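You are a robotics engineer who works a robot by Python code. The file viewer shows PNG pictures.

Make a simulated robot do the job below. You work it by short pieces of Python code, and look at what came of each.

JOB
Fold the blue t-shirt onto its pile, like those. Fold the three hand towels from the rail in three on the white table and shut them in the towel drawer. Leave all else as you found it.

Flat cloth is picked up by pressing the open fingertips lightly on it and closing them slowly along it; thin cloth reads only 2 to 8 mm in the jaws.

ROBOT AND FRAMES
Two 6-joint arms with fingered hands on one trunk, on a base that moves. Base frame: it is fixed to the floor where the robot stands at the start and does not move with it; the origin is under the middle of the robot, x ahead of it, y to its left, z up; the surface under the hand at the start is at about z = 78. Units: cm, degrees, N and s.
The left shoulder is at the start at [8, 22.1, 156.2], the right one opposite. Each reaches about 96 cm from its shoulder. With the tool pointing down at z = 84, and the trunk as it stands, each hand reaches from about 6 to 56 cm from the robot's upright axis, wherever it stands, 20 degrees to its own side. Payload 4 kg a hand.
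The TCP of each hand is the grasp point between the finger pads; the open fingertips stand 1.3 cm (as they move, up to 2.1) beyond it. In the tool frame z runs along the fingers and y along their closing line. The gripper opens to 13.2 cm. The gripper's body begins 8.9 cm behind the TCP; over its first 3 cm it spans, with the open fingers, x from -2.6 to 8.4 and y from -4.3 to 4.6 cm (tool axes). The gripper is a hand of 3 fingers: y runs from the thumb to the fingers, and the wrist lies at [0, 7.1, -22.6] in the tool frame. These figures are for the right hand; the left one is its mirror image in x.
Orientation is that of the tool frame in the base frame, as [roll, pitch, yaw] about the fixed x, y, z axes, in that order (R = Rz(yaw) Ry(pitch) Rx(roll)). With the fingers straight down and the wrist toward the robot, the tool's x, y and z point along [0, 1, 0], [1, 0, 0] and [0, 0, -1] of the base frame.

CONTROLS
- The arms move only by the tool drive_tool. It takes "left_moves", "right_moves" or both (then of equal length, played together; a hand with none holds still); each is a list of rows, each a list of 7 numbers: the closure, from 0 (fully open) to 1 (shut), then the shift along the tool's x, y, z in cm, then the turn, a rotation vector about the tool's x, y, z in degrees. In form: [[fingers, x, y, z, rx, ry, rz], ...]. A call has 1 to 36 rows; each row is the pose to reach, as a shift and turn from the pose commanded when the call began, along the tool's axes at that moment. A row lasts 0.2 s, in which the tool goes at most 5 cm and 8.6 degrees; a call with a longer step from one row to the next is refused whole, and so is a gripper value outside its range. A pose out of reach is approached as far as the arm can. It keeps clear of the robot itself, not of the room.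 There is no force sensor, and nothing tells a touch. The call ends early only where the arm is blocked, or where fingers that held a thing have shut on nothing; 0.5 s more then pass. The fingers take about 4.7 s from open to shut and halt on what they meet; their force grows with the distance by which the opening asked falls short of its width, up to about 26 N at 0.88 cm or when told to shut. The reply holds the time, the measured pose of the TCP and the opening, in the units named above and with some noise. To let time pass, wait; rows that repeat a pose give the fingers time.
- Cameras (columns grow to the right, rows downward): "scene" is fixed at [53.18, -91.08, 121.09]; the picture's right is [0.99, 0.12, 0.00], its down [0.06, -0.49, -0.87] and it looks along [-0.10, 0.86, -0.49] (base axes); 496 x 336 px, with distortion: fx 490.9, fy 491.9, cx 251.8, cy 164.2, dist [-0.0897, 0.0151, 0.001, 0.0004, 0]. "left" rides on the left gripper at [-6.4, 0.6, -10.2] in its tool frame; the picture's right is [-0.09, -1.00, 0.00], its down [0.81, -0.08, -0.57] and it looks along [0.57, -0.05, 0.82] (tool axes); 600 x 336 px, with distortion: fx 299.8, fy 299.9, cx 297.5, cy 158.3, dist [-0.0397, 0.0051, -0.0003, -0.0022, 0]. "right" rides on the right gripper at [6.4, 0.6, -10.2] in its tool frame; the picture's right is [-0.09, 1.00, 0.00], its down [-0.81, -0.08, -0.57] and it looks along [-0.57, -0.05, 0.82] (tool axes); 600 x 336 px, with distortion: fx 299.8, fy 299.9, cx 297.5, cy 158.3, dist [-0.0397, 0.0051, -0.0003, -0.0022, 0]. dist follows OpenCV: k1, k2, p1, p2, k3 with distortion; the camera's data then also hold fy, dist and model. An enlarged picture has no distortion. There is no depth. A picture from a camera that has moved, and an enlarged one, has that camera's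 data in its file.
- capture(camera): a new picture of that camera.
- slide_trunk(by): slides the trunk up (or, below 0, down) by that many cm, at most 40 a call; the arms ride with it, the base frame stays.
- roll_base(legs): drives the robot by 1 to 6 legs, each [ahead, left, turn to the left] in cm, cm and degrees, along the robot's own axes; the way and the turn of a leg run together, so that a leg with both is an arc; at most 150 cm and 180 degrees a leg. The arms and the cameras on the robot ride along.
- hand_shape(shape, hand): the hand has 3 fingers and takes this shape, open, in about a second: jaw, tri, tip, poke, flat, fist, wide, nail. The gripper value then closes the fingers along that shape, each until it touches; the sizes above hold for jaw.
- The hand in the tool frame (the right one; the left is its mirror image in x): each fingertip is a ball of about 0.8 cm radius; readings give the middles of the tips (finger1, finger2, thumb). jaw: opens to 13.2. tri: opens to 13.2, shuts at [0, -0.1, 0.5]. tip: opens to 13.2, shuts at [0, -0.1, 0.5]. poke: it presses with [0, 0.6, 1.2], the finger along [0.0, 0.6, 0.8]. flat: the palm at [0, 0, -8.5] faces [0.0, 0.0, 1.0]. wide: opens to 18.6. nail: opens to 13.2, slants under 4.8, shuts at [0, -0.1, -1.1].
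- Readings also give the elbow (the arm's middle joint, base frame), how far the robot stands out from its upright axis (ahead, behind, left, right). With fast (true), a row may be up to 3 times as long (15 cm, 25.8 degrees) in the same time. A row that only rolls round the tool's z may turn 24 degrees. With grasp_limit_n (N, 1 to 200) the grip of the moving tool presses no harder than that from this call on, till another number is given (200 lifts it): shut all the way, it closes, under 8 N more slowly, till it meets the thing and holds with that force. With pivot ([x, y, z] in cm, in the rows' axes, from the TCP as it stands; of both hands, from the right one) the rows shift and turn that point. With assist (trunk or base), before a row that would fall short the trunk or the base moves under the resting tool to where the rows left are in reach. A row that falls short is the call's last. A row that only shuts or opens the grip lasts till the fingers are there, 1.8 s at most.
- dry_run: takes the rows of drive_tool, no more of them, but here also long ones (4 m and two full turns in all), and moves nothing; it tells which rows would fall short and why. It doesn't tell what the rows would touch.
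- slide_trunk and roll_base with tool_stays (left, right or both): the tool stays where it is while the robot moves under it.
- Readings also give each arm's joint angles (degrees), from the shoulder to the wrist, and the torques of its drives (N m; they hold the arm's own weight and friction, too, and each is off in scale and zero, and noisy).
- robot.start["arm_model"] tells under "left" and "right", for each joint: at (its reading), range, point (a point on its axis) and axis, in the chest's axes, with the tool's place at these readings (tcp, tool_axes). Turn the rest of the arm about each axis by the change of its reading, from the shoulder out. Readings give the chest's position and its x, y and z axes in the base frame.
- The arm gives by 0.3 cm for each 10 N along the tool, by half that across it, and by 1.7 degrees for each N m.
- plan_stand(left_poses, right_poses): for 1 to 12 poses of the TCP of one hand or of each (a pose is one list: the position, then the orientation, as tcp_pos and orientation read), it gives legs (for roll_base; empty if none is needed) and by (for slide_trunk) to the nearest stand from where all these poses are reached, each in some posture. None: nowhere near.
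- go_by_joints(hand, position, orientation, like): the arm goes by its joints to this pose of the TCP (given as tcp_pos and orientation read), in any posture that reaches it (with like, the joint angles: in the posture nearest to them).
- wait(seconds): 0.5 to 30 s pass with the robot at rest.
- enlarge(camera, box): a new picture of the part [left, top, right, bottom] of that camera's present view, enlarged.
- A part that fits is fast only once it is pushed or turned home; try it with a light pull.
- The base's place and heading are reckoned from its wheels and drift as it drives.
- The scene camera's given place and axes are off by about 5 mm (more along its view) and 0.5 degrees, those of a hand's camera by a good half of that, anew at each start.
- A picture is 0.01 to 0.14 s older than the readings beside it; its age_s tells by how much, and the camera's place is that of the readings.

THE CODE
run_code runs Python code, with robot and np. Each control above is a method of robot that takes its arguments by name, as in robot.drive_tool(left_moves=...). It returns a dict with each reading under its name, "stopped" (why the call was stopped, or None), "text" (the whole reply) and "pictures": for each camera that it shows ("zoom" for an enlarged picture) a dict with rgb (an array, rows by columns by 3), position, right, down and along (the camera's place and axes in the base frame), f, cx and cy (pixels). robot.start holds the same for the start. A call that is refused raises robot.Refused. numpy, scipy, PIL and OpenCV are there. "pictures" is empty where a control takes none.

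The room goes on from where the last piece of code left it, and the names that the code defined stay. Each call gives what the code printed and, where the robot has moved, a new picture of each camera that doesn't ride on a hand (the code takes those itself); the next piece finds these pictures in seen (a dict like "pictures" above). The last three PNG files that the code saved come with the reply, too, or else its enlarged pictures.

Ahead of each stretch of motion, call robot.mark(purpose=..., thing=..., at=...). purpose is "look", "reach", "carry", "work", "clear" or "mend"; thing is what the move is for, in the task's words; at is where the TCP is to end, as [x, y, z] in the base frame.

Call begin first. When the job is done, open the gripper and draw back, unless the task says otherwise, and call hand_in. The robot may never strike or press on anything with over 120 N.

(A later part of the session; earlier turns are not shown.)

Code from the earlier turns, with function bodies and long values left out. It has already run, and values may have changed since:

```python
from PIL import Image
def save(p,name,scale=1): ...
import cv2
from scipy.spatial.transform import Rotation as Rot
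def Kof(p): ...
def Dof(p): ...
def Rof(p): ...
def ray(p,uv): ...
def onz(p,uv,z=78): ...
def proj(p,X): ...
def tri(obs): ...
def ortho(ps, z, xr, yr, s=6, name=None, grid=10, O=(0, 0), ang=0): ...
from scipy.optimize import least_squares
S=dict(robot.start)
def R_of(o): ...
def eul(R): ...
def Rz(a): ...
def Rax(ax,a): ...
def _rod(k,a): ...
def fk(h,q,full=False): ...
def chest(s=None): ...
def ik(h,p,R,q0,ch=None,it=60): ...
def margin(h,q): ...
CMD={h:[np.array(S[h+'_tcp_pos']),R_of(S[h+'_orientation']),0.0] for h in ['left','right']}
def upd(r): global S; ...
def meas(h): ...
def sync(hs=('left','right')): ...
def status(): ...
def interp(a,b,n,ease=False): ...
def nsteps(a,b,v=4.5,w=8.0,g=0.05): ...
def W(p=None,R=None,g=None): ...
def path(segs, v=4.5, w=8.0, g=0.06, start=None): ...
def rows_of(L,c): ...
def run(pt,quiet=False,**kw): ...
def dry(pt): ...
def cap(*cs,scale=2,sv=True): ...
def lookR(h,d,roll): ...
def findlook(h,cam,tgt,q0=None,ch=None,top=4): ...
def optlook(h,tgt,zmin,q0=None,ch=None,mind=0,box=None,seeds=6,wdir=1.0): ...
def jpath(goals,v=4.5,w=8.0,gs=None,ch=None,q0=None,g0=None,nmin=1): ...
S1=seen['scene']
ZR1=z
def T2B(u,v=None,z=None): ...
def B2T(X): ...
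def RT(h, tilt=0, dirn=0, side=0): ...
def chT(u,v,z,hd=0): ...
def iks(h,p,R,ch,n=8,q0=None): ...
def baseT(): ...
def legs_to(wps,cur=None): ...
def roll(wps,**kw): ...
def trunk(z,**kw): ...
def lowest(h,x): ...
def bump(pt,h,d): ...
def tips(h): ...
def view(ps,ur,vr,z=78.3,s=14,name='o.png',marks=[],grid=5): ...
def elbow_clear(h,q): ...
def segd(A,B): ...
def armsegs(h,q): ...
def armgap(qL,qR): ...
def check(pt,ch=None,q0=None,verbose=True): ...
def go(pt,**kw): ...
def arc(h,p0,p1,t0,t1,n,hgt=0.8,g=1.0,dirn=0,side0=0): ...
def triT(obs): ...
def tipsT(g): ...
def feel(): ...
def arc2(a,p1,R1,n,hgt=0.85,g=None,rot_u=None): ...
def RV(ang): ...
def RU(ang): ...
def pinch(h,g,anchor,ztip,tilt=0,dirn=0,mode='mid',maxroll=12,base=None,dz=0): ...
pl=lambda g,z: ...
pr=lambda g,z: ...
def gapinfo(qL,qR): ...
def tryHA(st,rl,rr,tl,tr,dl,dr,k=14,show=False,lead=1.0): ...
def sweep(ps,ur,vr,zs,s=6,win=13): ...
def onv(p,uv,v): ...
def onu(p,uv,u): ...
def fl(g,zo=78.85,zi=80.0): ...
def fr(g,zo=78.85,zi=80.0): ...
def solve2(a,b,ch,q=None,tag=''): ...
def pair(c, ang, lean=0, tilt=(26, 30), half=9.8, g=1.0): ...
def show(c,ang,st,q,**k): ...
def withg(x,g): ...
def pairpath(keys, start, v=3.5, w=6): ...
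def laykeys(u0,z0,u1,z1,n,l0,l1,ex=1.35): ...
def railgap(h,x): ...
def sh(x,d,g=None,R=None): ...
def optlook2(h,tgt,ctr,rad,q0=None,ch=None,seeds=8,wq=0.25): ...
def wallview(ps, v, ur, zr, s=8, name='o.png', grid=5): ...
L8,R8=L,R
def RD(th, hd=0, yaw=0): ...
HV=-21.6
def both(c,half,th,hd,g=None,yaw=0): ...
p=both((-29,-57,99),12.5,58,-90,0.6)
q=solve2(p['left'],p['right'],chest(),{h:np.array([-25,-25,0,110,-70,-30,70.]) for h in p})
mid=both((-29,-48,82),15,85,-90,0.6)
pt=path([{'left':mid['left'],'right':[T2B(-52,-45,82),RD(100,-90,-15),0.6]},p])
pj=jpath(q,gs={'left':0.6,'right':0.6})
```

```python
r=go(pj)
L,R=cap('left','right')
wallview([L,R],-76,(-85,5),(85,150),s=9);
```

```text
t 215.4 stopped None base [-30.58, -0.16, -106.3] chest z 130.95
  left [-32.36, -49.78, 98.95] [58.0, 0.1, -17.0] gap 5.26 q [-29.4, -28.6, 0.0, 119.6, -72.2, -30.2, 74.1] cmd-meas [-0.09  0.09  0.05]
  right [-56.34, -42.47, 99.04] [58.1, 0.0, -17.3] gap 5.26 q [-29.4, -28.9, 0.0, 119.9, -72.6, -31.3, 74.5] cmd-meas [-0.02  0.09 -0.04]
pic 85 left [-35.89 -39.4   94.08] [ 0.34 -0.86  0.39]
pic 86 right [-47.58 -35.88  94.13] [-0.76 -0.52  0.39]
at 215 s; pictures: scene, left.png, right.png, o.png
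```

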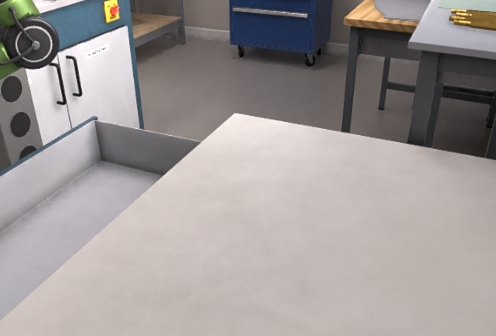

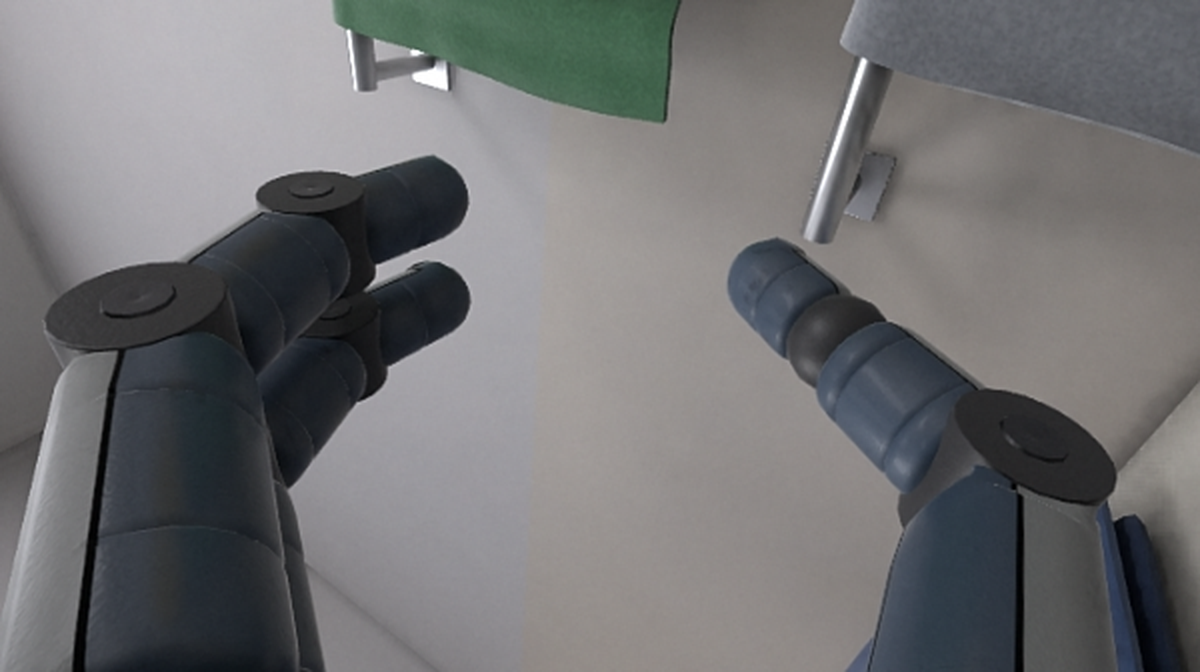

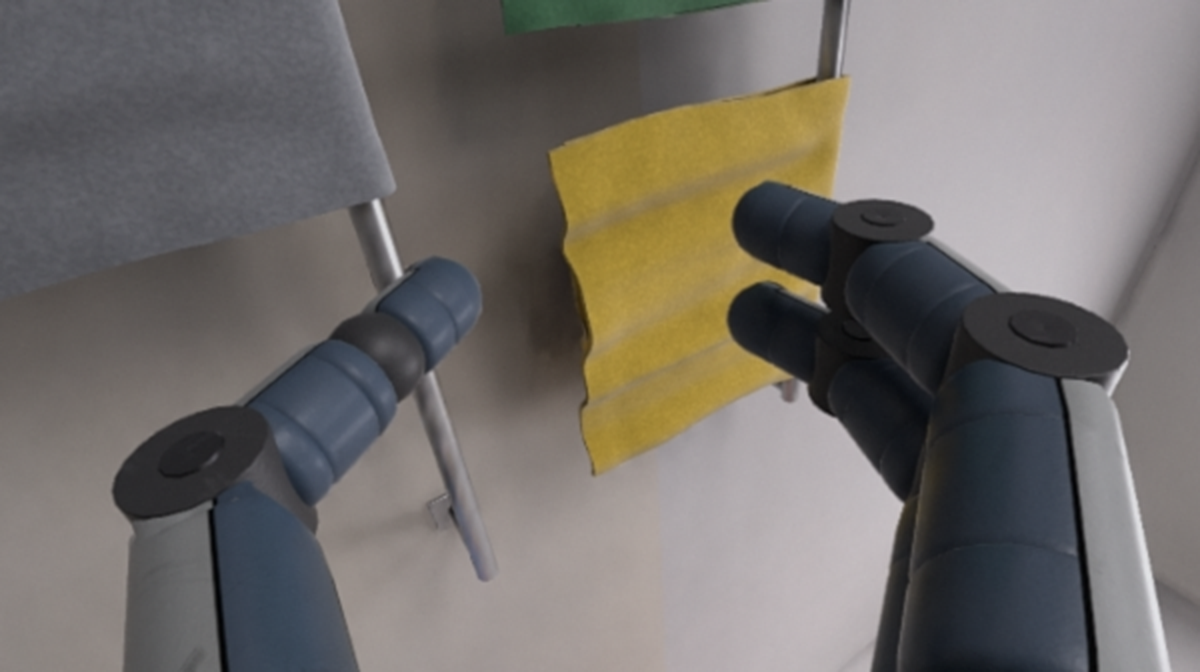

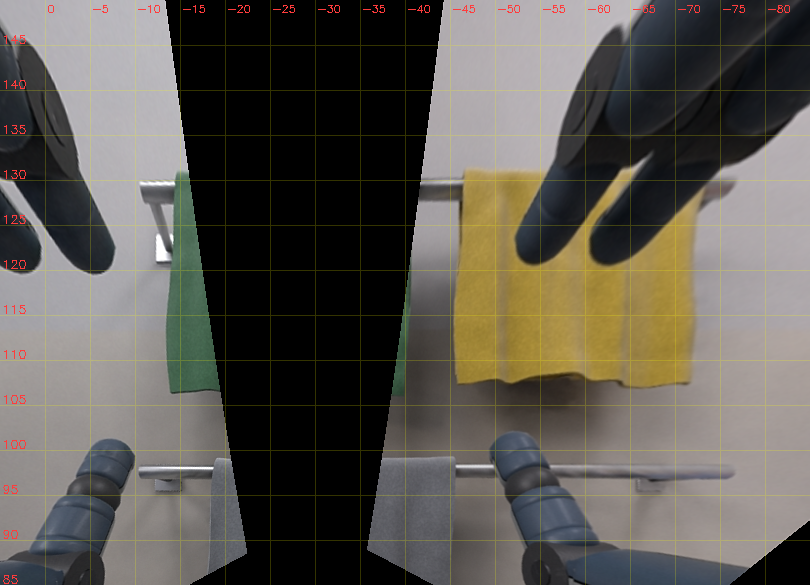

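```python
L11,R11=L,R
print('low rail far end',triT([(R8,[334,301]),(R11,[243,288])]),'bracket',triT([(R8,[356,277]),(R11,[219,256])]))
print('yellow far corner',triT([(R8,[387,329]),(R11,[297,237])]))
print('grey top corner',triT([(R8,[393,177]),(R11,[197,95])]))
print('brackets on wall',onv(L11,[[436,93],[216,36]],-84.5),onv(R11,[[219,256]],-84.5))
for v in (-76,-77,-78,-79): print(v,'rail end',onv(L11,[[409,119],[182,44]],v).round(1).tolist(),'green',onv(L11,[[332.5,61]],v).round(1).tolist(),onv(R11,[[253,17]],v).round(1).tolist())
z=robot.enlarge(camera='right',box=[240,0,440,130])['pictures']['zoom'];save(z,'z1.png',2)
z=robot.enlarge(camera='left',box=[160,0,360,112])['pictures']['zoom'];save(z,'z2.png',2)
print('back flap, first picture',onv(ZR1,[[331,248]],-80).round(1),onv(ZR1,[[299,243]],-77).round(1))
```

```text
low rail far end (array([-81.13, -79.27,  97.9 ]), array([0.16, 0.16])) bracket (array([-84.58, -90.21,  97.38]), array([0.9, 0.9]))
yellow far corner (array([-73.81, -77.49, 108.45]), array([0.24, 0.24]))
grey top corner (array([-46.31, -78.15,  99.65]), array([0.04, 0.04]))
brackets on wall [[-10.92 -84.5   96.58]
 [-10.15 -84.5  130.83]] [[-76.84 -84.5   96.47]]
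-76 rail end [[-10.6, -76.0, 97.5], [-10.8, -76.0, 128.7]] green [[-13.9, -76.0, 106.3]] [[-39.8, -76.0, 106.1]]
-77 rail end [[-10.1, -77.0, 97.6], [-10.3, -77.0, 129.9]] green [[-13.6, -77.0, 106.7]] [[-40.0, -77.0, 106.6]]
-78 rail end [[-9.7, -78.0, 97.7], [-9.9, -78.0, 131.2]] green [[-13.3, -78.0, 107.2]] [[-40.2, -78.0, 107.0]]
-79 rail end [[-9.3, -79.0, 97.8], [-9.5, -79.0, 132.4]] green [[-13.0, -79.0, 107.6]] [[-40.4, -79.0, 107.4]]
back flap, first picture [[-19.2 -80.   78.2]] [[-19.5 -77.   72.2]]
at 215 s; pictures: z1.png, z2.png
```

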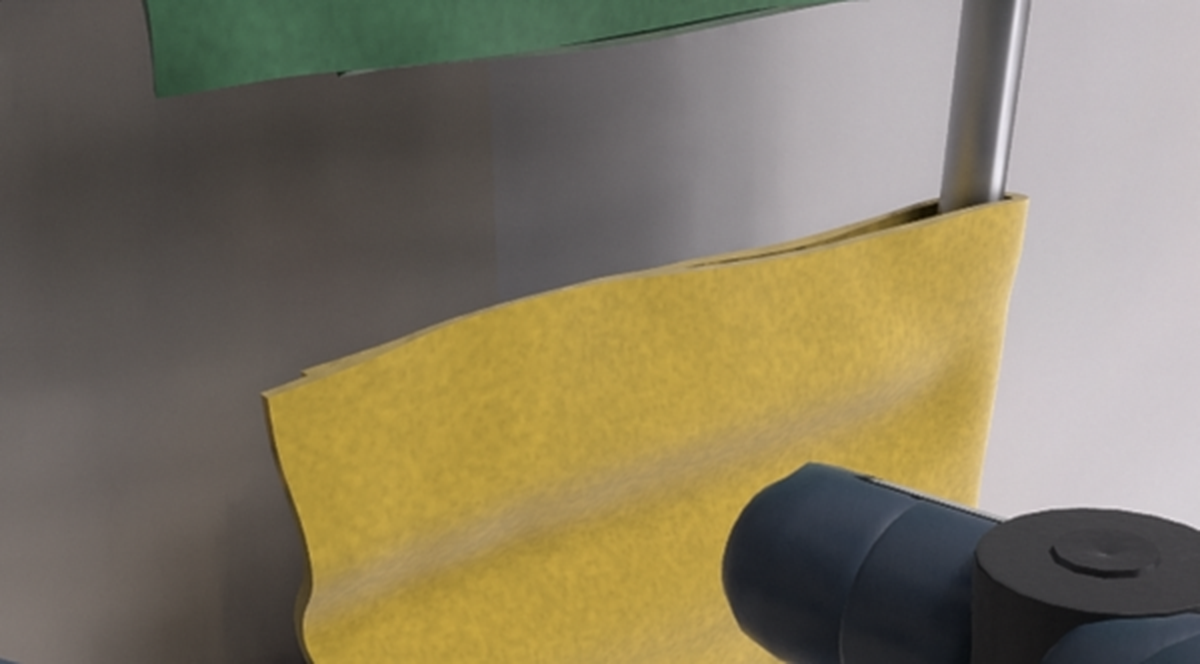

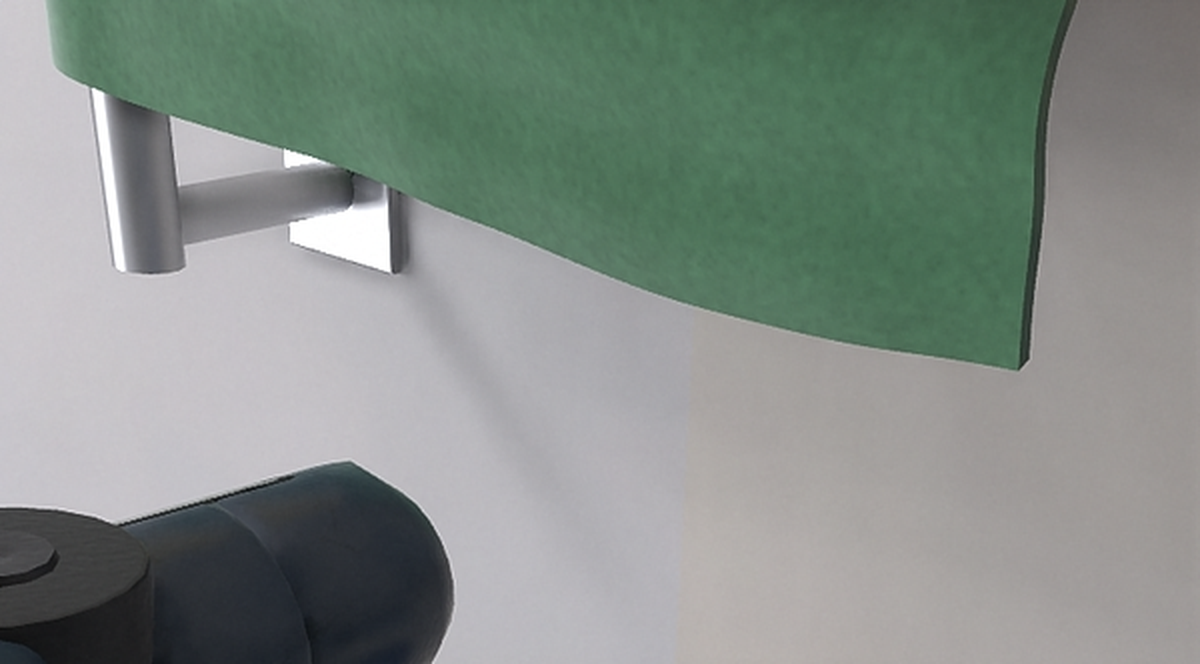

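```python
def thumbat(p,R,g): return [T2B(*p)-R@tipsT(g)[2],R,g]
G0=0.67
pt=path([{'left':thumbat((-15.8,-71.5,103),RD(54,-90),G0),'right':thumbat((-37.7,-71.5,103),RD(54,-90),G0),'v':3}]);check(pt)
r=go(pt)
L,R=cap('left','right')
```

```text
left rows 5 err 0.00 margin 28 maxstep 7 column 14.6 lowest joint z 93 end q [-17.  -9.   0. 113. -44. -24.  43.] bad []
right rows 5 err 0.00 margin 28 maxstep 6 column 14.8 lowest joint z 93 end q [-23.  -8.   0. 111. -55. -29.  53.] bad []
arm gap 4.1
t 217.8 stopped None base [-30.58, -0.16, -106.3] chest z 130.95
  left [-35.32, -61.8, 105.2] [54.3, 0.1, -17.0] gap 4.37 q [-16.9, -10.3, 0.0, 114.0, -43.4, -24.3, 42.1] cmd-meas [-0.08  0.04  0.05]
  right [-56.33, -55.43, 105.21] [54.1, 0.1, -17.1] gap 4.37 q [-23.9, -8.1, 0.0, 112.0, -55.3, -30.1, 53.1] cmd-meas [-0.02  0.07  0.04]
pic 87 left [-38.93 -51.75  99.74] [ 0.34 -0.83  0.43]
pic 88 right [-47.7  -49.15  99.68] [-0.75 -0.49  0.44]
at 218 s; pictures: scene, left.png, right.png
```

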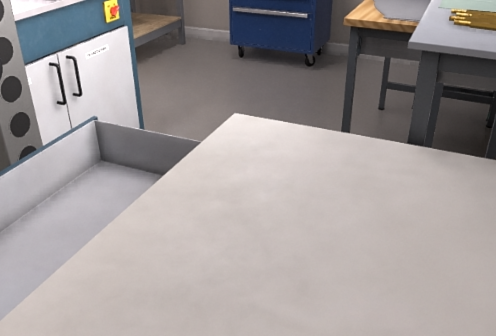

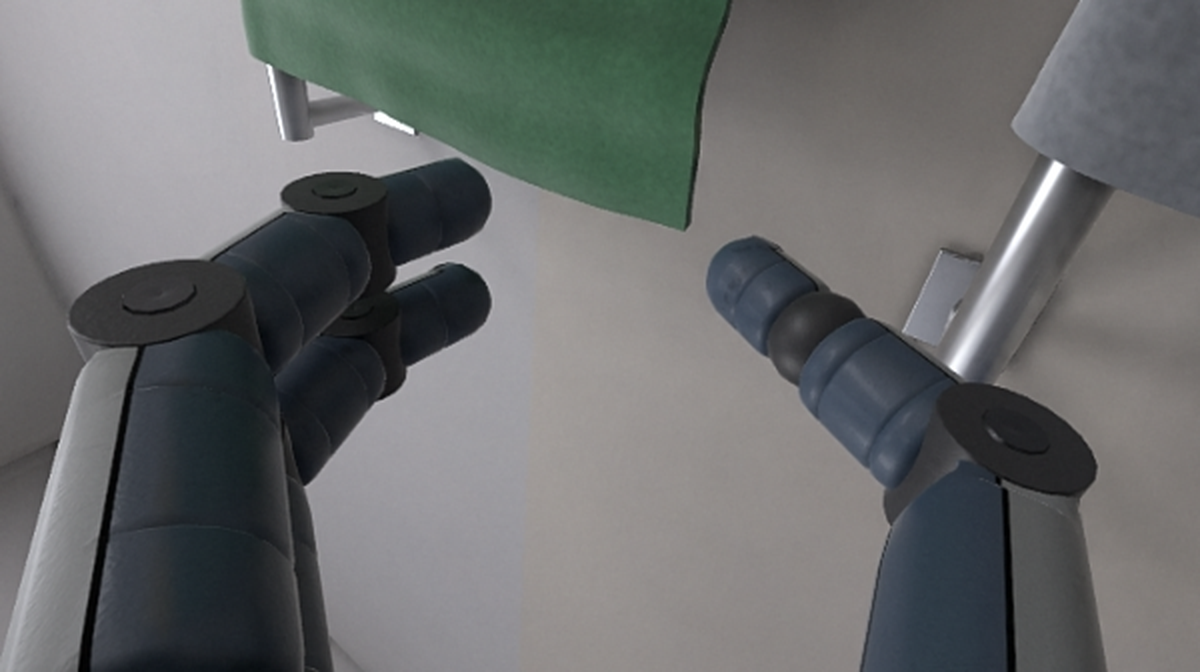

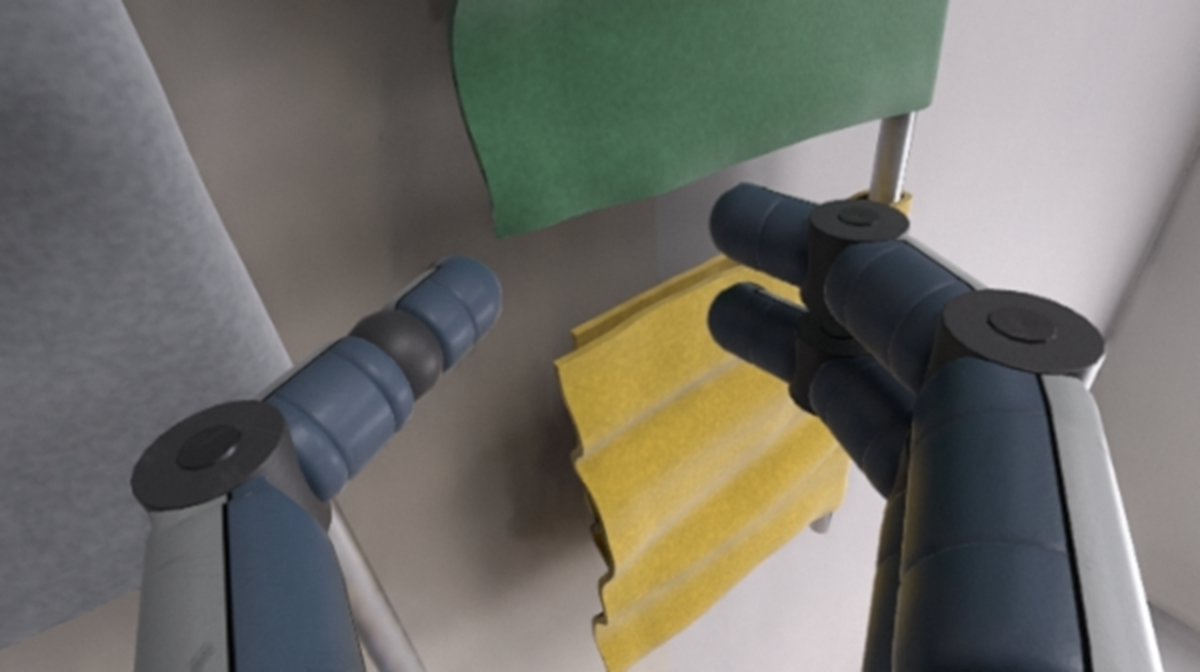

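```python
L12,R12=L,R
gl,_=triT([(L11,[332.5,61]),(L12,[343,115])]);gr,_2=triT([(R11,[253,17]),(R12,[249,118])]);print('green L',gl,_,'green R',gr,_2)
print('upper rail end',triT([(L11,[182,44]),(L12,[149,68])]),'green top',triT([(L11,[169,12]),(L12,[126,28])]))
print('yellow near front',triT([(R11,[275,76]),(R12,[278,181])]),'back',triT([(R11,[281,72.5]),(R12,[286,165])]),'far',triT([(R11,[297,237]),(R12,[303,334]),(R8,[387,329])]))
print('grey top L',triT([(L11,[421,22]),(L12,[507,63])]))
def onzT(p,uv,z): return B2T(onz(p,uv,z)).round(1).tolist()
print('edge L',onzT(L12,[[345,113],[347,85],[350,60],[355,35],[362,8]],gl[2]))
print('edge R',onzT(R12,[[249,118],[244,92],[235,65],[228,35],[229,5]],gr[2]))
```

```text
green L [-13.46 -77.43 106.95] [0.01 0.01] green R [-40.13 -77.66 106.83] [0.01 0.01]
upper rail end (array([ -9.42, -79.06, 132.48]), array([0.05, 0.05])) green top (array([-14.12, -77.17, 132.09]), array([0.06, 0.06]))
yellow near front (array([-46.68, -78.07, 108.46]), array([0.06, 0.06])) back (array([-47.35, -80.3 , 110.54]), array([0.05, 0.05])) far (array([-74.91, -78.39, 108.67]), array([0.2 , 0.27, 0.44]))
grey top L (array([-18.64, -78.75,  99.51]), array([0.03, 0.03]))
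edge L [[-13.5, -77.7, 106.9], [-15.6, -77.1, 106.9], [-17.2, -76.9, 106.9], [-18.6, -76.9, 106.9], [-19.9, -77.1, 106.9]]
edge R [[-40.1, -77.7, 106.8], [-38.3, -77.6, 106.8], [-36.7, -78.2, 106.8], [-35.0, -78.3, 106.8], [-33.3, -77.3, 106.8]]
at 218 s; pictures: none, as the robot has not moved
```

```python
def slipin(pts,d0=2.0,d1=3.1,behind=1.7,out=2.5,G=0.67):
    segs=[]
    for dv,dz,th,n in [(2.0,-1.6,53,2),(-behind,-1.35,52,3),(-behind,d0,50,4),(out,d1,44,4)]:
        s={h:thumbat((p[0],p[1]+dv,p[2]+dz),RD(th,-90),G) for h,p in pts.items()};s['n']=n;segs.append(s)
    return segs
GP={'left':(-15.9,-77.1,106.9),'right':(-37.7,-77.8,106.8)}
pt=path(slipin(GP));check(pt)
r=go(pt)
L,R=cap('left','right',sv=False);Image.fromarray(np.vstack([L['rgb'],R['rgb']])).resize((900,1008),Image.LANCZOS).save('h.png')
```

```text
left rows 13 err 0.01 margin 35 maxstep 5 column 17.0 lowest joint z 93 end q [-15.  -2.   0. 111. -51. -19.  48.] bad []
right rows 13 err 0.01 margin 37 maxstep 4 column 17.1 lowest joint z 93 end q [-20.  -0.   0. 108. -62. -23.  57.] bad []
arm gap 4.0
t 221.5 stopped None base [-30.58, -0.16, -106.3] chest z 130.95
  left [-36.23, -64.4, 111.81] [44.3, 0.2, -16.9] gap 4.37 q [-15.1, -3.1, 0.0, 111.7, -50.2, -19.4, 47.2] cmd-meas [-0.07  0.05  0.04]
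  right [-57.29, -58.72, 111.7] [44.0, 0.1, -17.1] gap 4.37 q [-20.7, -0.4, 0.0, 108.5, -62.4, -23.9, 57.8] cmd-meas [-0.06  0.07  0.05]
pic 89 left [-40.19 -55.38 104.96] [ 0.37 -0.75  0.55]
pic 90 right [-48.99 -53.49 104.72] [-0.72 -0.41  0.55]
at 222 s; pictures: scene, h.png
```

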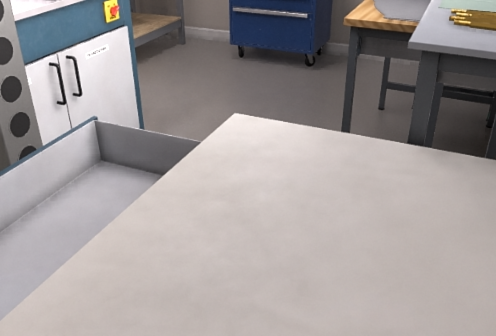

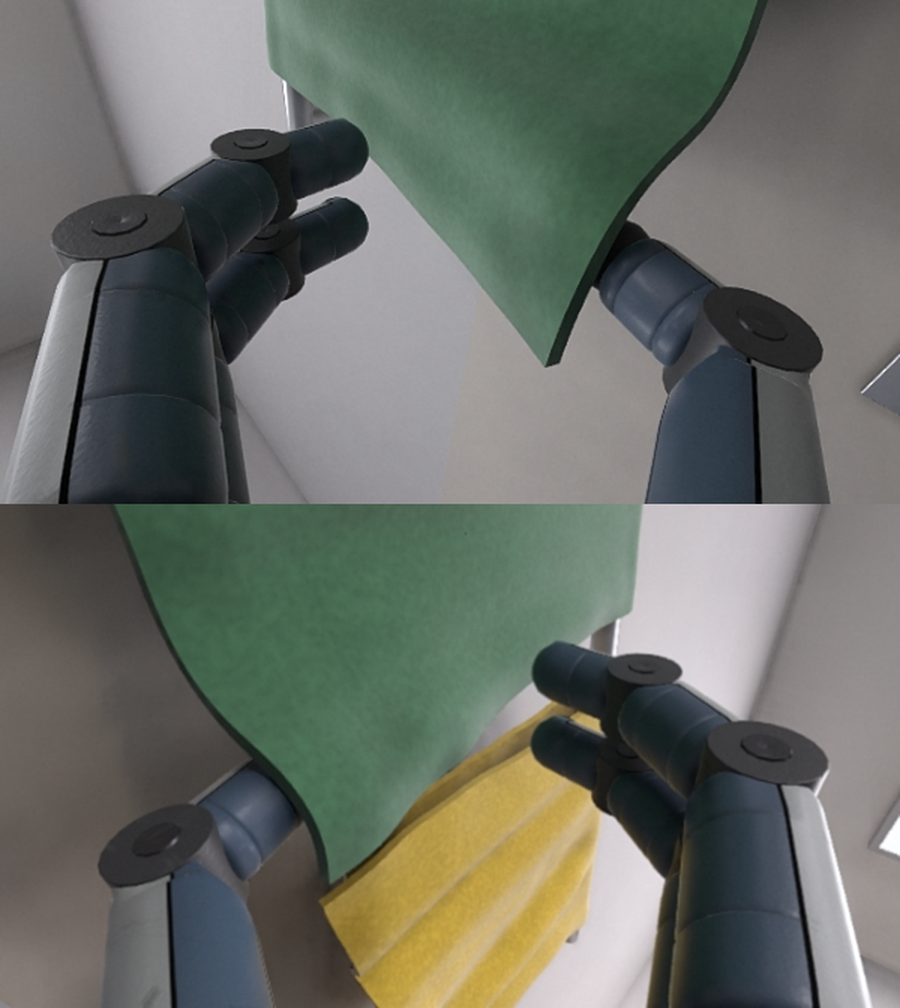

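```python
def closeto(g1=1.0,step=0.035,hs=('left','right'),anchor='thumb',gmax=0.97):
    out={}
    for h in hs:
        p,R,g0=CMD[h];n=int(np.ceil(abs(g1-g0)/step));k=2 if anchor=='thumb' else 0
        f=(lambda g:tipsT(min(g,gmax))[2]) if anchor=='thumb' else (lambda g:tipsT(min(g,gmax))[:2].mean(0))
        a=p+R@f(g0);out[h]=[[a-R@f(g),R,g] for g in np.linspace(g0,g1,n+1)[1:]]
    m=max(len(v) for v in out.values())
    return {h:v+[v[-1]]*(m-len(v)) for h,v in out.items()}
robot.mark(purpose='carry',thing='green hand towel to the white table',at=list(map(float,T2B(36,-33,122))))
r=go(closeto())
gaps=lambda:(S['left_finger_gap'],S['right_finger_gap'])
if min(gaps())>0.12:
    pt=path([both((-26.8,-67,118),11.4,58,-90),both((-26.8,-64,132),11.9,68,-90)],v=3);check(pt);r=go(pt)
L,R=cap('left','right',sv=False);Image.fromarray(np.vstack([L['rgb'],R['rgb']])).save('h.png')
```

```text
t 224.5 stopped None base [-30.58, -0.16, -106.3] chest z 130.95
  left [-36.64, -65.72, 110.44] [44.3, 0.2, -16.9] gap 0.65 q [-14.6, -1.4, 0.0, 107.7, -55.0, -17.5, 52.4] cmd-meas [-0.08  0.    0.03]
  right [-57.72, -60.0, 110.4] [44.0, 0.1, -17.1] gap 0.66 q [-20.0, 1.1, 0.0, 104.7, -66.5, -22.2, 62.4] cmd-meas [-0.05 -0.01 -0.03]
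left rows 9 err 4.32 margin 0 maxstep 16 column 17.3 lowest joint z 93 end q [ -20.   19.    0.  147.  -19. -100.    3.] bad [7, 8]
right rows 9 err 2.29 margin 0 maxstep 16 column 17.1 lowest joint z 93 end q [-27.  20.   0. 147. -26. -99.   5.] bad [7, 8]
arm gap 4.3
NOT RUN: left hand would fall short: row 7, 8, 9 (row 7: joint 3 at its end (1 is at the shoulder); short by 1.0 cm and 1.0 degrees; the last pose is in reach with the trunk moved by 15.0 cm; with assist the robot looks for a place from which the rows are in reach)
right hand would fall short: row 8, 9 (row 8: joint 3 at its end (1 is at the shoulder); short by 1.4 cm and 1.0 degrees; the last pose is in reach with the trunk moved by 10.0 cm; with assist the robot looks for a place from which the rows are in reach)
left fingertips at the last pose, as now bent (base frame): [[-34.0, -56.5, 132.8], [-31.7, -57.2, 132.8], [-32.9, -57.1, 131.6]]
right fingertips at the last pose, as now bent (base frame): [[-54.5, -50.4, 132.6], [-56.8, -49.6, 133.0], [-55.8, -50.4, 131.3]]
pic 91 left [-40.6  -56.69 103.59] [ 0.37 -0.75  0.55]
pic 92 right [-49.43 -54.76 103.43] [-0.72 -0.41  0.55]
at 225 s; pictures: scene, h.png
```

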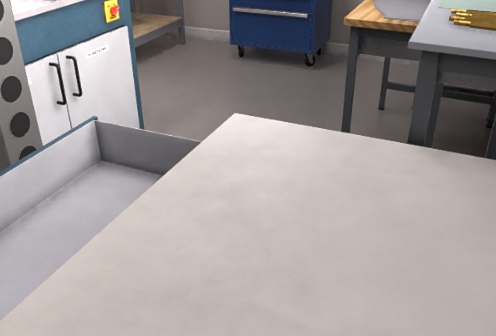

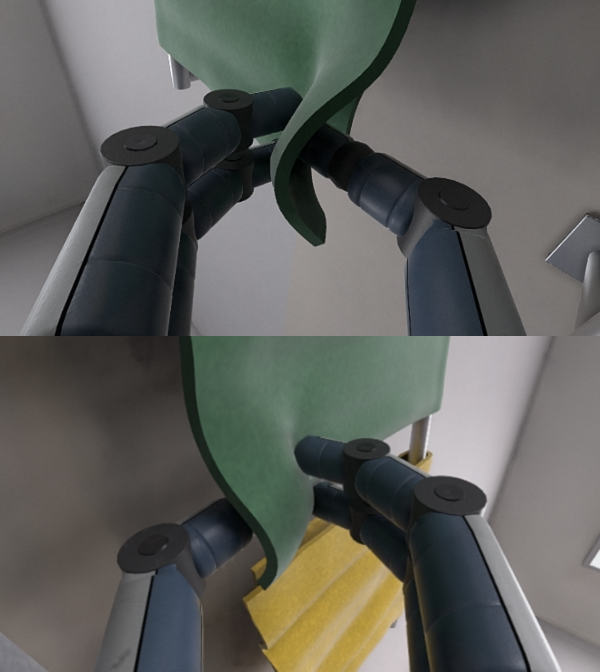

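```python
pt=path([both((-26.8,-68.5,121),11.7,58,-90)],v=3);check(pt);r=go(pt)
if r is not None and not r['stopped']:
    trunk(158)
    r=roll([(-29,20,-90)])
L,R=cap('left','right',sv=False);Image.fromarray(np.vstack([L['rgb'],R['rgb']])).save('h.png')
```

```text
left rows 5 err 0.01 margin 11 maxstep 15 column 17.3 lowest joint z 93 end q [-17.  -1.   0. 136. -20. -55.  14.] bad []
right rows 5 err 0.01 margin 13 maxstep 16 column 17.1 lowest joint z 93 end q [-23.   1.   0. 134. -28. -57.  20.] bad []
arm gap 4.3
t 226.7 stopped None base [-30.58, -0.16, -106.3] chest z 130.95
  left [-34.41, -61.13, 120.99] [57.9, 0.1, -17.1] gap 0.65 q [-16.4, -1.3, 0.0, 136.7, -19.4, -55.0, 13.7] cmd-meas [-0.06  0.04  0.01]
  right [-56.83, -54.29, 121.04] [58.0, -0.1, -17.1] gap 0.62 q [-23.7, 0.6, 0.0, 134.8, -28.8, -57.5, 20.1] cmd-meas [-0.02  0.04 -0.04]
t 230.9 stopped None base [-30.58, -0.16, -106.3] chest z 157.95
  left [-34.38, -61.24, 147.93] [57.9, 0.1, -17.0] gap 0.65 q [-16.3, -1.4, 0.0, 136.7, -19.4, -54.9, 13.7] cmd-meas [0. 0. 0.]
  right [-56.81, -54.37, 148.01] [58.0, -0.2, -17.3] gap 0.62 q [-23.8, 0.5, 0.0, 134.8, -29.0, -57.5, 20.3] cmd-meas [0. 0. 0.]
legs [[-29.1, 0.4, -0.7]]
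t 234.0 stopped None base [-21.72, 26.7, -107.5] chest z 157.95
  left [-26.79, -34.37, 147.92] [58.1, 0.1, -17.9] gap 0.65 q [-16.3, -1.3, 0.0, 136.7, -19.3, -55.2, 13.6] cmd-meas [0. 0. 0.]
  right [-49.11, -27.16, 148.03] [58.0, -0.2, -18.1] gap 0.62 q [-23.8, 0.6, 0.0, 134.7, -28.9, -57.5, 20.2] cmd-meas [0. 0. 0.]
baseT [-28.58  19.18 -90.5 ]
pic 93 left [-30.11 -23.79 143.11] [ 0.32 -0.86  0.39]
pic 94 right [-40.13 -20.43 143.2 ] [-0.77 -0.51  0.39]
at 235 s; pictures: scene, h.png
```

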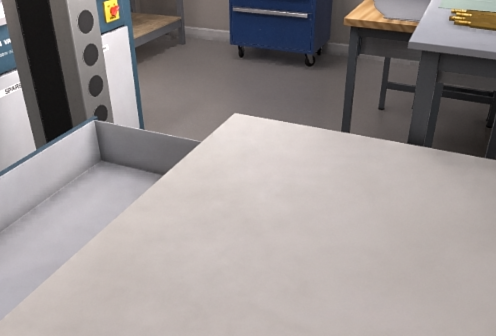

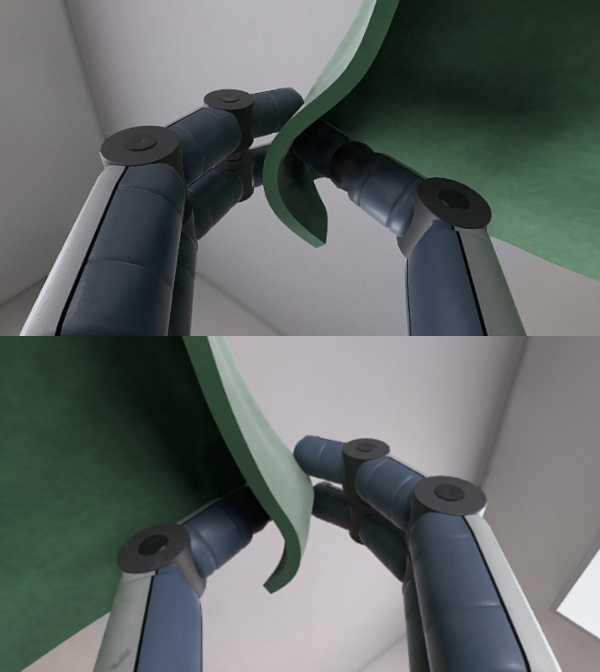

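```python
def draw(p,lines):
    im=p['rgb'].copy()
    for pts,col in lines:
        uv=proj(p,T2B(np.array(pts)))
        for a_,b_ in zip(uv[:-1],uv[1:]):
            if abs(a_).max()<3000 and abs(b_).max()<3000: cv2.line(im,tuple(a_.astype(int)),tuple(b_.astype(int)),col,1)
    return im
ims=[]
for h,p,s in (('left',L,1),('right',R,-1)):
    t=B2T(meas(h)[0])+np.array([s*2.6,0,0]);print(t)
    ims.append(draw(p,[(np.linspace(t+[0,-3.5,0],t+[0,-3.5,-47],20),(255,0,0)),(np.linspace(t,[t[0],-79,134],20),(255,255,0)),(np.linspace([-9,-79,132.5],[-80,-79,132.5],20),(0,255,255))]))
Image.fromarray(np.vstack(ims)).save('h.png')
```

```text
[-12.97 -40.7  147.92]
[-41.62 -40.33 148.03]
at 235 s; pictures: h.png
```

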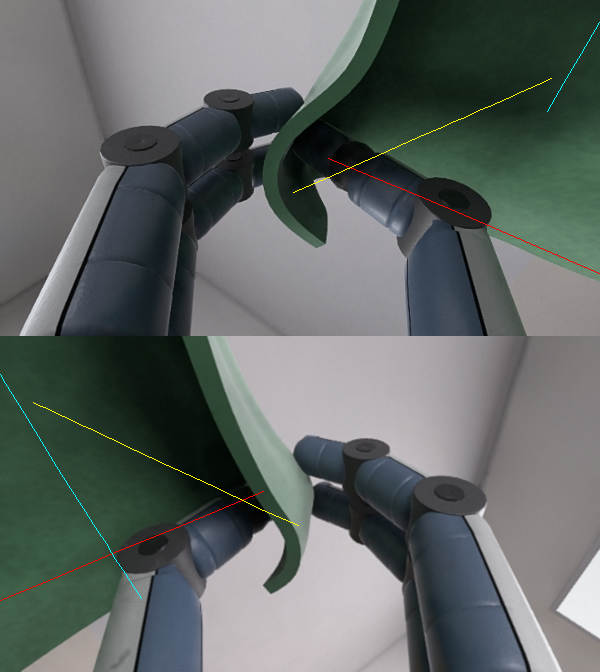

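```python
r=roll([(-11,-21.6,0)])
Sx=cap('scene')[0]
print(B2T(meas('left')[0]),B2T(meas('right')[0]))
```

```text
legs [[46.0, -18.0, 90.5]]
t 241.6 stopped None base [-16.8, -16.45, -17.1] chest z 157.95
  left [44.15, -21.35, 147.99] [58.0, 0.1, 72.3] gap 0.61 q [-16.4, -1.5, 0.0, 137.0, -19.3, -55.3, 13.6] cmd-meas [0. 0. 0.]
  right [37.04, -43.68, 148.1] [58.0, -0.2, 72.1] gap 0.58 q [-23.9, 0.5, 0.0, 135.0, -29.1, -57.7, 20.3] cmd-meas [0. 0. 0.]
baseT [-11.26 -20.64  -0.1 ]
pic 95 scene [ 53.19 -91.08 121.09] [-0.1   0.86 -0.49]
[ 48.46  -7.51 147.99] [ 48.19 -30.94 148.1 ]
at 242 s; pictures: scene, scene.png
```

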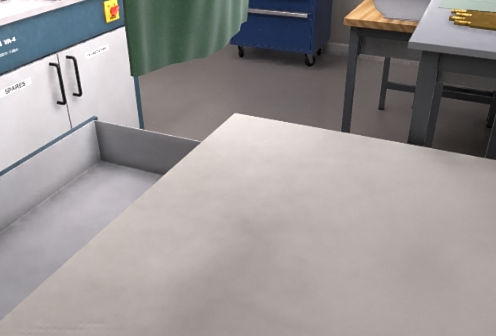

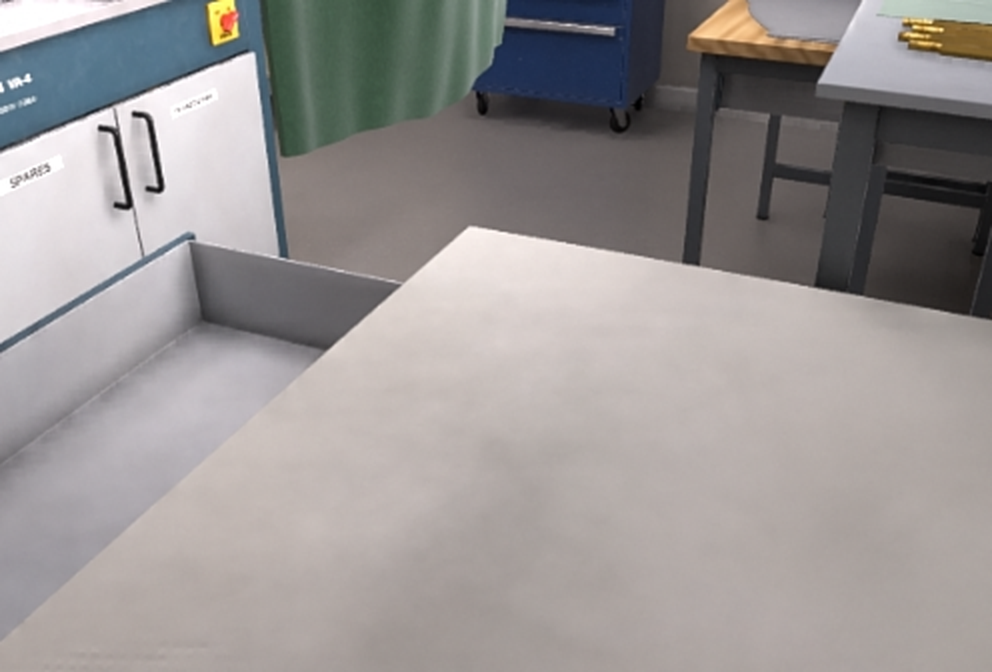

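```python
known=[((34.9,15.55,78.0),(235,114)),((45.1,9.35,78.35),(269,131)),((44.55,-31.7,78.35),(150,258)),((39.8,-29.8,78.35),(130,239))]
def adj(p,x):
    q=dict(p);Rr=Rot.from_rotvec(np.radians(x[:3])).as_matrix()
    for k in ('right','down','along'): q[k]=Rr@np.array(p[k])
    q['position']=np.array(p['position'])+x[3:];return q
o=least_squares(lambda x:np.r_[(proj(adj(S1,x),T2B(np.array([k[0] for k in known])))-np.array([k[1] for k in known])).ravel(),x[:3]/0.5*0.8,x[3:]/0.6*0.8],np.zeros(6))
SX=o.x;print(SX,o.fun[:8])
def scene(sv=False):
    p=adj(robot.capture(camera='scene')['pictures']['scene'],SX)
    if sv: save(p,'scene.png',2)
    return p
Sx=scene()
print('near corner',[onv(Sx,[[141,78]],v).round(1).tolist() for v in (-32,-34,-36)],'far',[onv(Sx,[[250,20]],v).round(1).tolist() for v in (-4,-7)])
for v in (5,6,7): print(v,'drawer top corner',onv(Sx,[[95,121]],v).round(1),'floor corner',onv(Sx,[[102,160]],v).round(1))
def towelpath(keys,half,v=3.0,hd=0,start=None):
    return path([both((k[0],k[1],k[2]),half,k[3],hd) for k in keys],v=v,start=start)
for cz in (158,153,150):
    q=None
    for k in [(30,-21.6,126,100),(31,-21.6,121,104),(46,-21.6,107,112),(62,-21.6,93,120),(52,-21.6,80.8,122)]:
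        p=both(k[:3],12.2,k[3],0);q=solve2(p['left'],p['right'],chT(-11.3,-20.6,cz),q,str((cz,k)))
```

```text
[-0.43  0.35 -0.31 -0.51 -0.39  0.  ] [ 0.62 -0.53 -0.07  0.71  0.25 -0.91 -0.76  0.84]
near corner [[[46.9, -32.0, 103.6]], [[48.4, -34.0, 104.5]], [[49.9, -36.0, 105.4]]] far [[[47.1, -4.0, 103.4]], [[48.4, -7.0, 104.2]]]
5 drawer top corner [[ 4.9  5.  75.5]] floor corner [[ 4.9  5.  65.5]]
6 drawer top corner [[ 3.9  6.  74.9]] floor corner [[ 4.   6.  64.7]]
7 drawer top corner [[ 3.   7.  74.3]] floor corner [[ 3.  7. 64.]]
(158, (30, -21.6, 126, 100)) [-41. -30.   0. 147. -25. -87.  35.] 1.8 col 17 [-37. -32.   0. 147. -23. -84.  32.] 2.7 col 16 (np.float64(6.5), 'cam', 'cam')
(158, (31, -21.6, 121, 104)) [-37. -30.   0. 143. -21. -83.  34.] 0.0 col 17 [-33. -31.   0. 143. -19. -81.  31.] 0.0 col 16 (np.float64(6.6), 'cam', 'cam')
(158, (46, -21.6, 107, 112)) [-19.  -8.   0. 107.  -9. -73.  20.] 0.0 col 16 [-17.  -9.   0. 108.  -8. -72.  17.] 0.0 col 16 (np.float64(6.6), 'cam', 'cam')
(158, (62, -21.6, 93, 120)) [-12.  26.   0.  44.  -5. -50.  15.] 0.0 col 17 [-11.  25.   0.  45.  -5. -50.  13.] 0.0 col 17 (np.float64(6.6), 'cam', 'cam')
(158, (52, -21.6, 80.8, 122)) [-15.  29.   0.  12. -11. -24.  24.] 0.1 col 17 [-13.  28.   0.  14.  -9. -25.  21.] 0.0 col 17 (np.float64(6.6), 'cam', 'cam')
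(153, (30, -21.6, 126, 100)) [-41. -26.   0. 147. -25. -97.  30.] 7.8 col 17 [-37. -28.   0. 147. -23. -95.  28.] 9.0 col 16 (np.float64(6.0), 'cam', 'cam')
(153, (31, -21.6, 121, 104)) [-37. -26.   0. 147. -21. -93.  30.] 2.1 col 17 [-33. -28.   0. 147. -19. -91.  27.] 3.0 col 16 (np.float64(6.4), 'cam', 'cam')
(153, (46, -21.6, 107, 112)) [-19.  -7.   0. 115.  -9. -81.  18.] 0.0 col 17 [-17.  -8.   0. 115.  -8. -80.  16.] 0.0 col 16 (np.float64(6.6), 'cam', 'cam')
(153, (62, -21.6, 93, 120)) [-12.  21.   0.  59.  -5. -61.  14.] 0.0 col 17 [-11.  21.   0.  60.  -4. -62.  12.] 0.0 col 17 (np.float64(6.6), 'cam', 'cam')
(153, (52, -21.6, 80.8, 122)) [-15.  13.   0.  50.  -6. -46.  19.] 0.0 col 17 [-13.  13.   0.  51.  -5. -46.  16.] 0.0 col 17 (np.float64(6.6), 'cam', 'cam')
(150, (30, -21.6, 126, 100)) [ -41.  -22.    0.  147.  -26. -104.   27.] 10.8 col 17 [ -37.  -25.    0.  147.  -23. -102.   25.] 12.4 col 16 (np.float64(5.5), 'cam', 'cam')
(150, (31, -21.6, 121, 104)) [ -37.  -23.    0.  147.  -21. -100.   28.] 5.4 col 17 [-33. -25.   0. 147. -19. -98.  25.] 6.5 col 16 (np.float64(6.0), 'cam', 'cam')
(150, (46, -21.6, 107, 112)) [-19.  -6.   0. 119.  -9. -86.  17.] 0.0 col 17 [-17.  -7.   0. 119.  -8. -86.  15.] 0.0 col 17 (np.float64(6.6), 'cam', 'cam')
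(150, (62, -21.6, 93, 120)) [-12.  20.   0.  67.  -5. -67.  13.] 0.0 col 17 [-11.  20.   0.  67.  -4. -67.  11.] 0.0 col 17 (np.float64(6.6), 'cam', 'cam')
(150, (52, -21.6, 80.8, 122)) [-15.  10.   0.  60.  -6. -53.  18.] 0.0 col 17 [-13.   9.   0.  61.  -5. -53.  15.] 0.0 col 17 (np.float64(6.6), 'cam', 'cam')
at 245 s; pictures: none, as the robot has not moved
```

```python
VC=-21.0
keys=[(34,VC,134,70),(29.5,VC,124.5,78),(30,VC,118.3,84),(38,VC,117.3,95),(45,VC,113.3,108),(54,VC,104.3,125),(60,VC,97,140)]
pt=towelpath(keys,12.1,v=2.8);check(pt)
robot.mark(purpose='carry',thing='green hand towel (lay it on the white table)',at=list(map(float,pt['right'][-1][0])))
r=go(pt)
L,R=cap('left','right');Sx=scene()
o1=view([Sx],(25,80),(-45,20),z=78.35,s=9,name=None);o2=view([L,R],(25,80),(-45,20),z=78.35,s=9,name=None)
Image.fromarray(np.hstack([o1,o2])).save('o.png')
```

```text
left rows 30 err 0.01 margin 4 maxstep 12 column 14.9 lowest joint z 119 end q [-11.  29.   0.  54.  -0. -83.  11.] bad []
right rows 30 err 0.01 margin 4 maxstep 12 column 14.5 lowest joint z 119 end q [-10.  29.   0.  53.   0. -82.  10.] bad []
arm gap 5.7
t 252.2 stopped None base [-16.83, -16.43, -17.1] chest z 157.95
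  left [54.82, -26.05, 97.0] [140.1, -0.1, 72.8] gap 0.6 q [-10.3, 28.2, 0.0, 55.2, -0.1, -83.4, 10.5] cmd-meas [-0.04 -0.    0.  ]
  right [47.8, -49.22, 96.97] [140.0, 0.2, 73.0] gap 0.59 q [-10.8, 28.8, 0.0, 54.3, -0.3, -82.8, 10.4] cmd-meas [-0.1   0.02  0.03]
pic 96 left [ 47.16 -30.42 105.16] [ 0.63  0.4  -0.66]
pic 97 right [ 43.88 -41.32 105.04] [ 0.3  -0.69 -0.66]
at 252 s; pictures: scene, left.png, right.png, o.png
```

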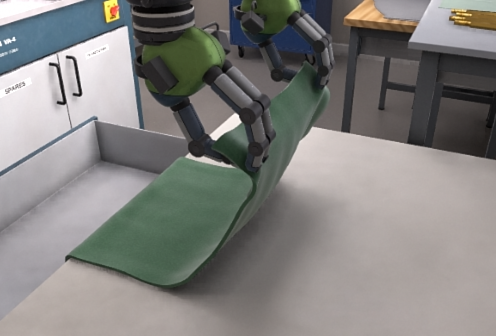

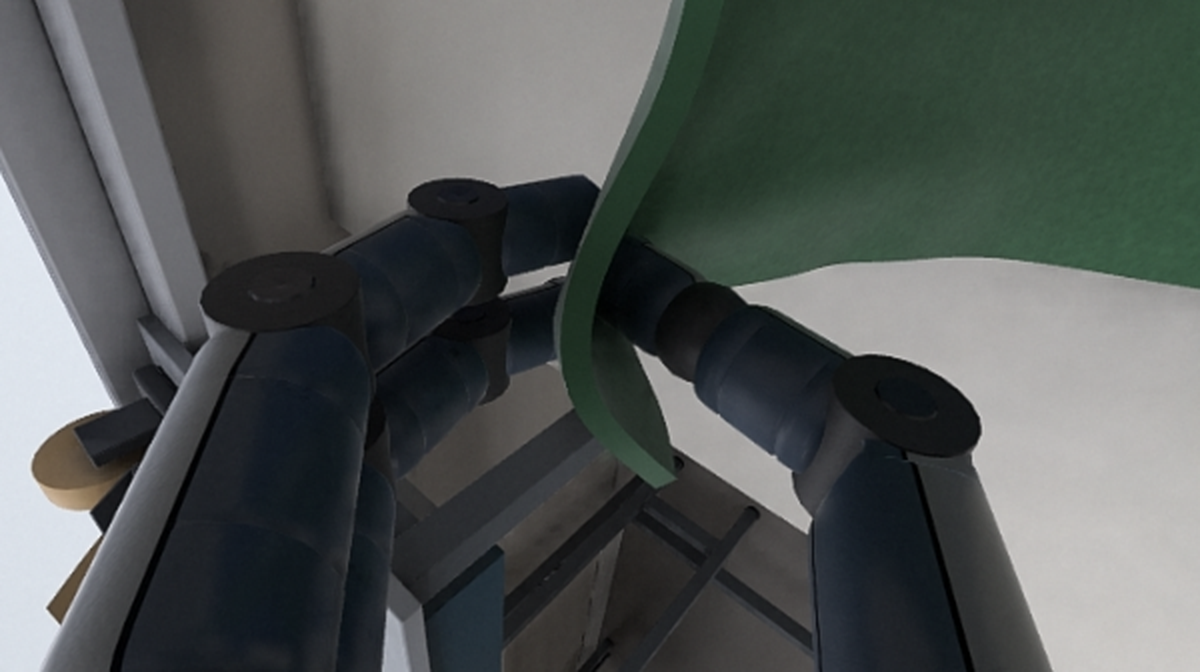

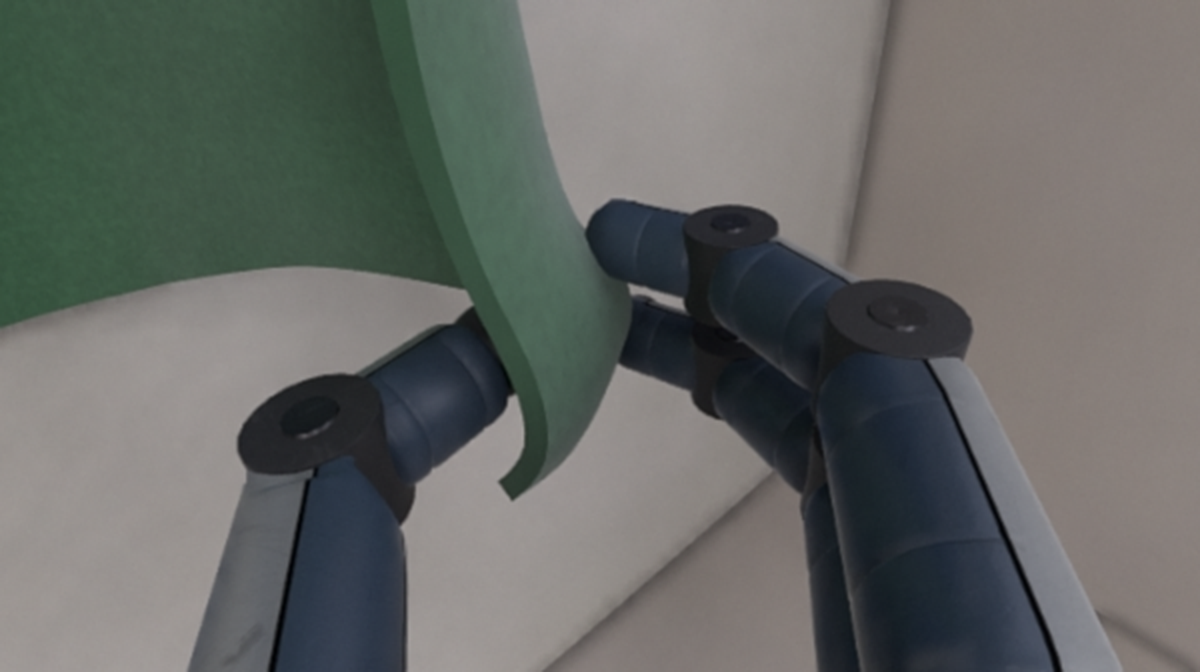

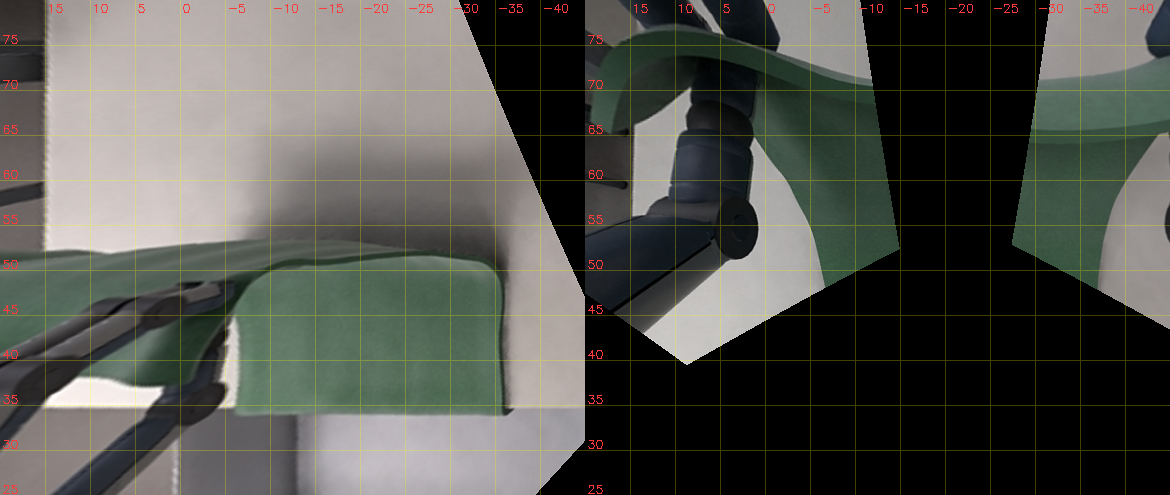

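```python
def zoomscene(box,name='z1.png'):
    z=adj(robot.enlarge(camera='scene',box=box)['pictures']['zoom'],SX);save(z,name,2);return z
Z1=zoomscene([40,120,330,316])
wallview([Z1],-35.7,(25,72),(70,105),s=20,name='o.png');
print(B2T(tips('right')))
```

```text
[[ 60.77 -31.88  97.11]
 [ 60.71 -34.25  97.14]
 [ 59.67 -33.07  96.43]]
at 252 s; pictures: z1.png, o.png
```

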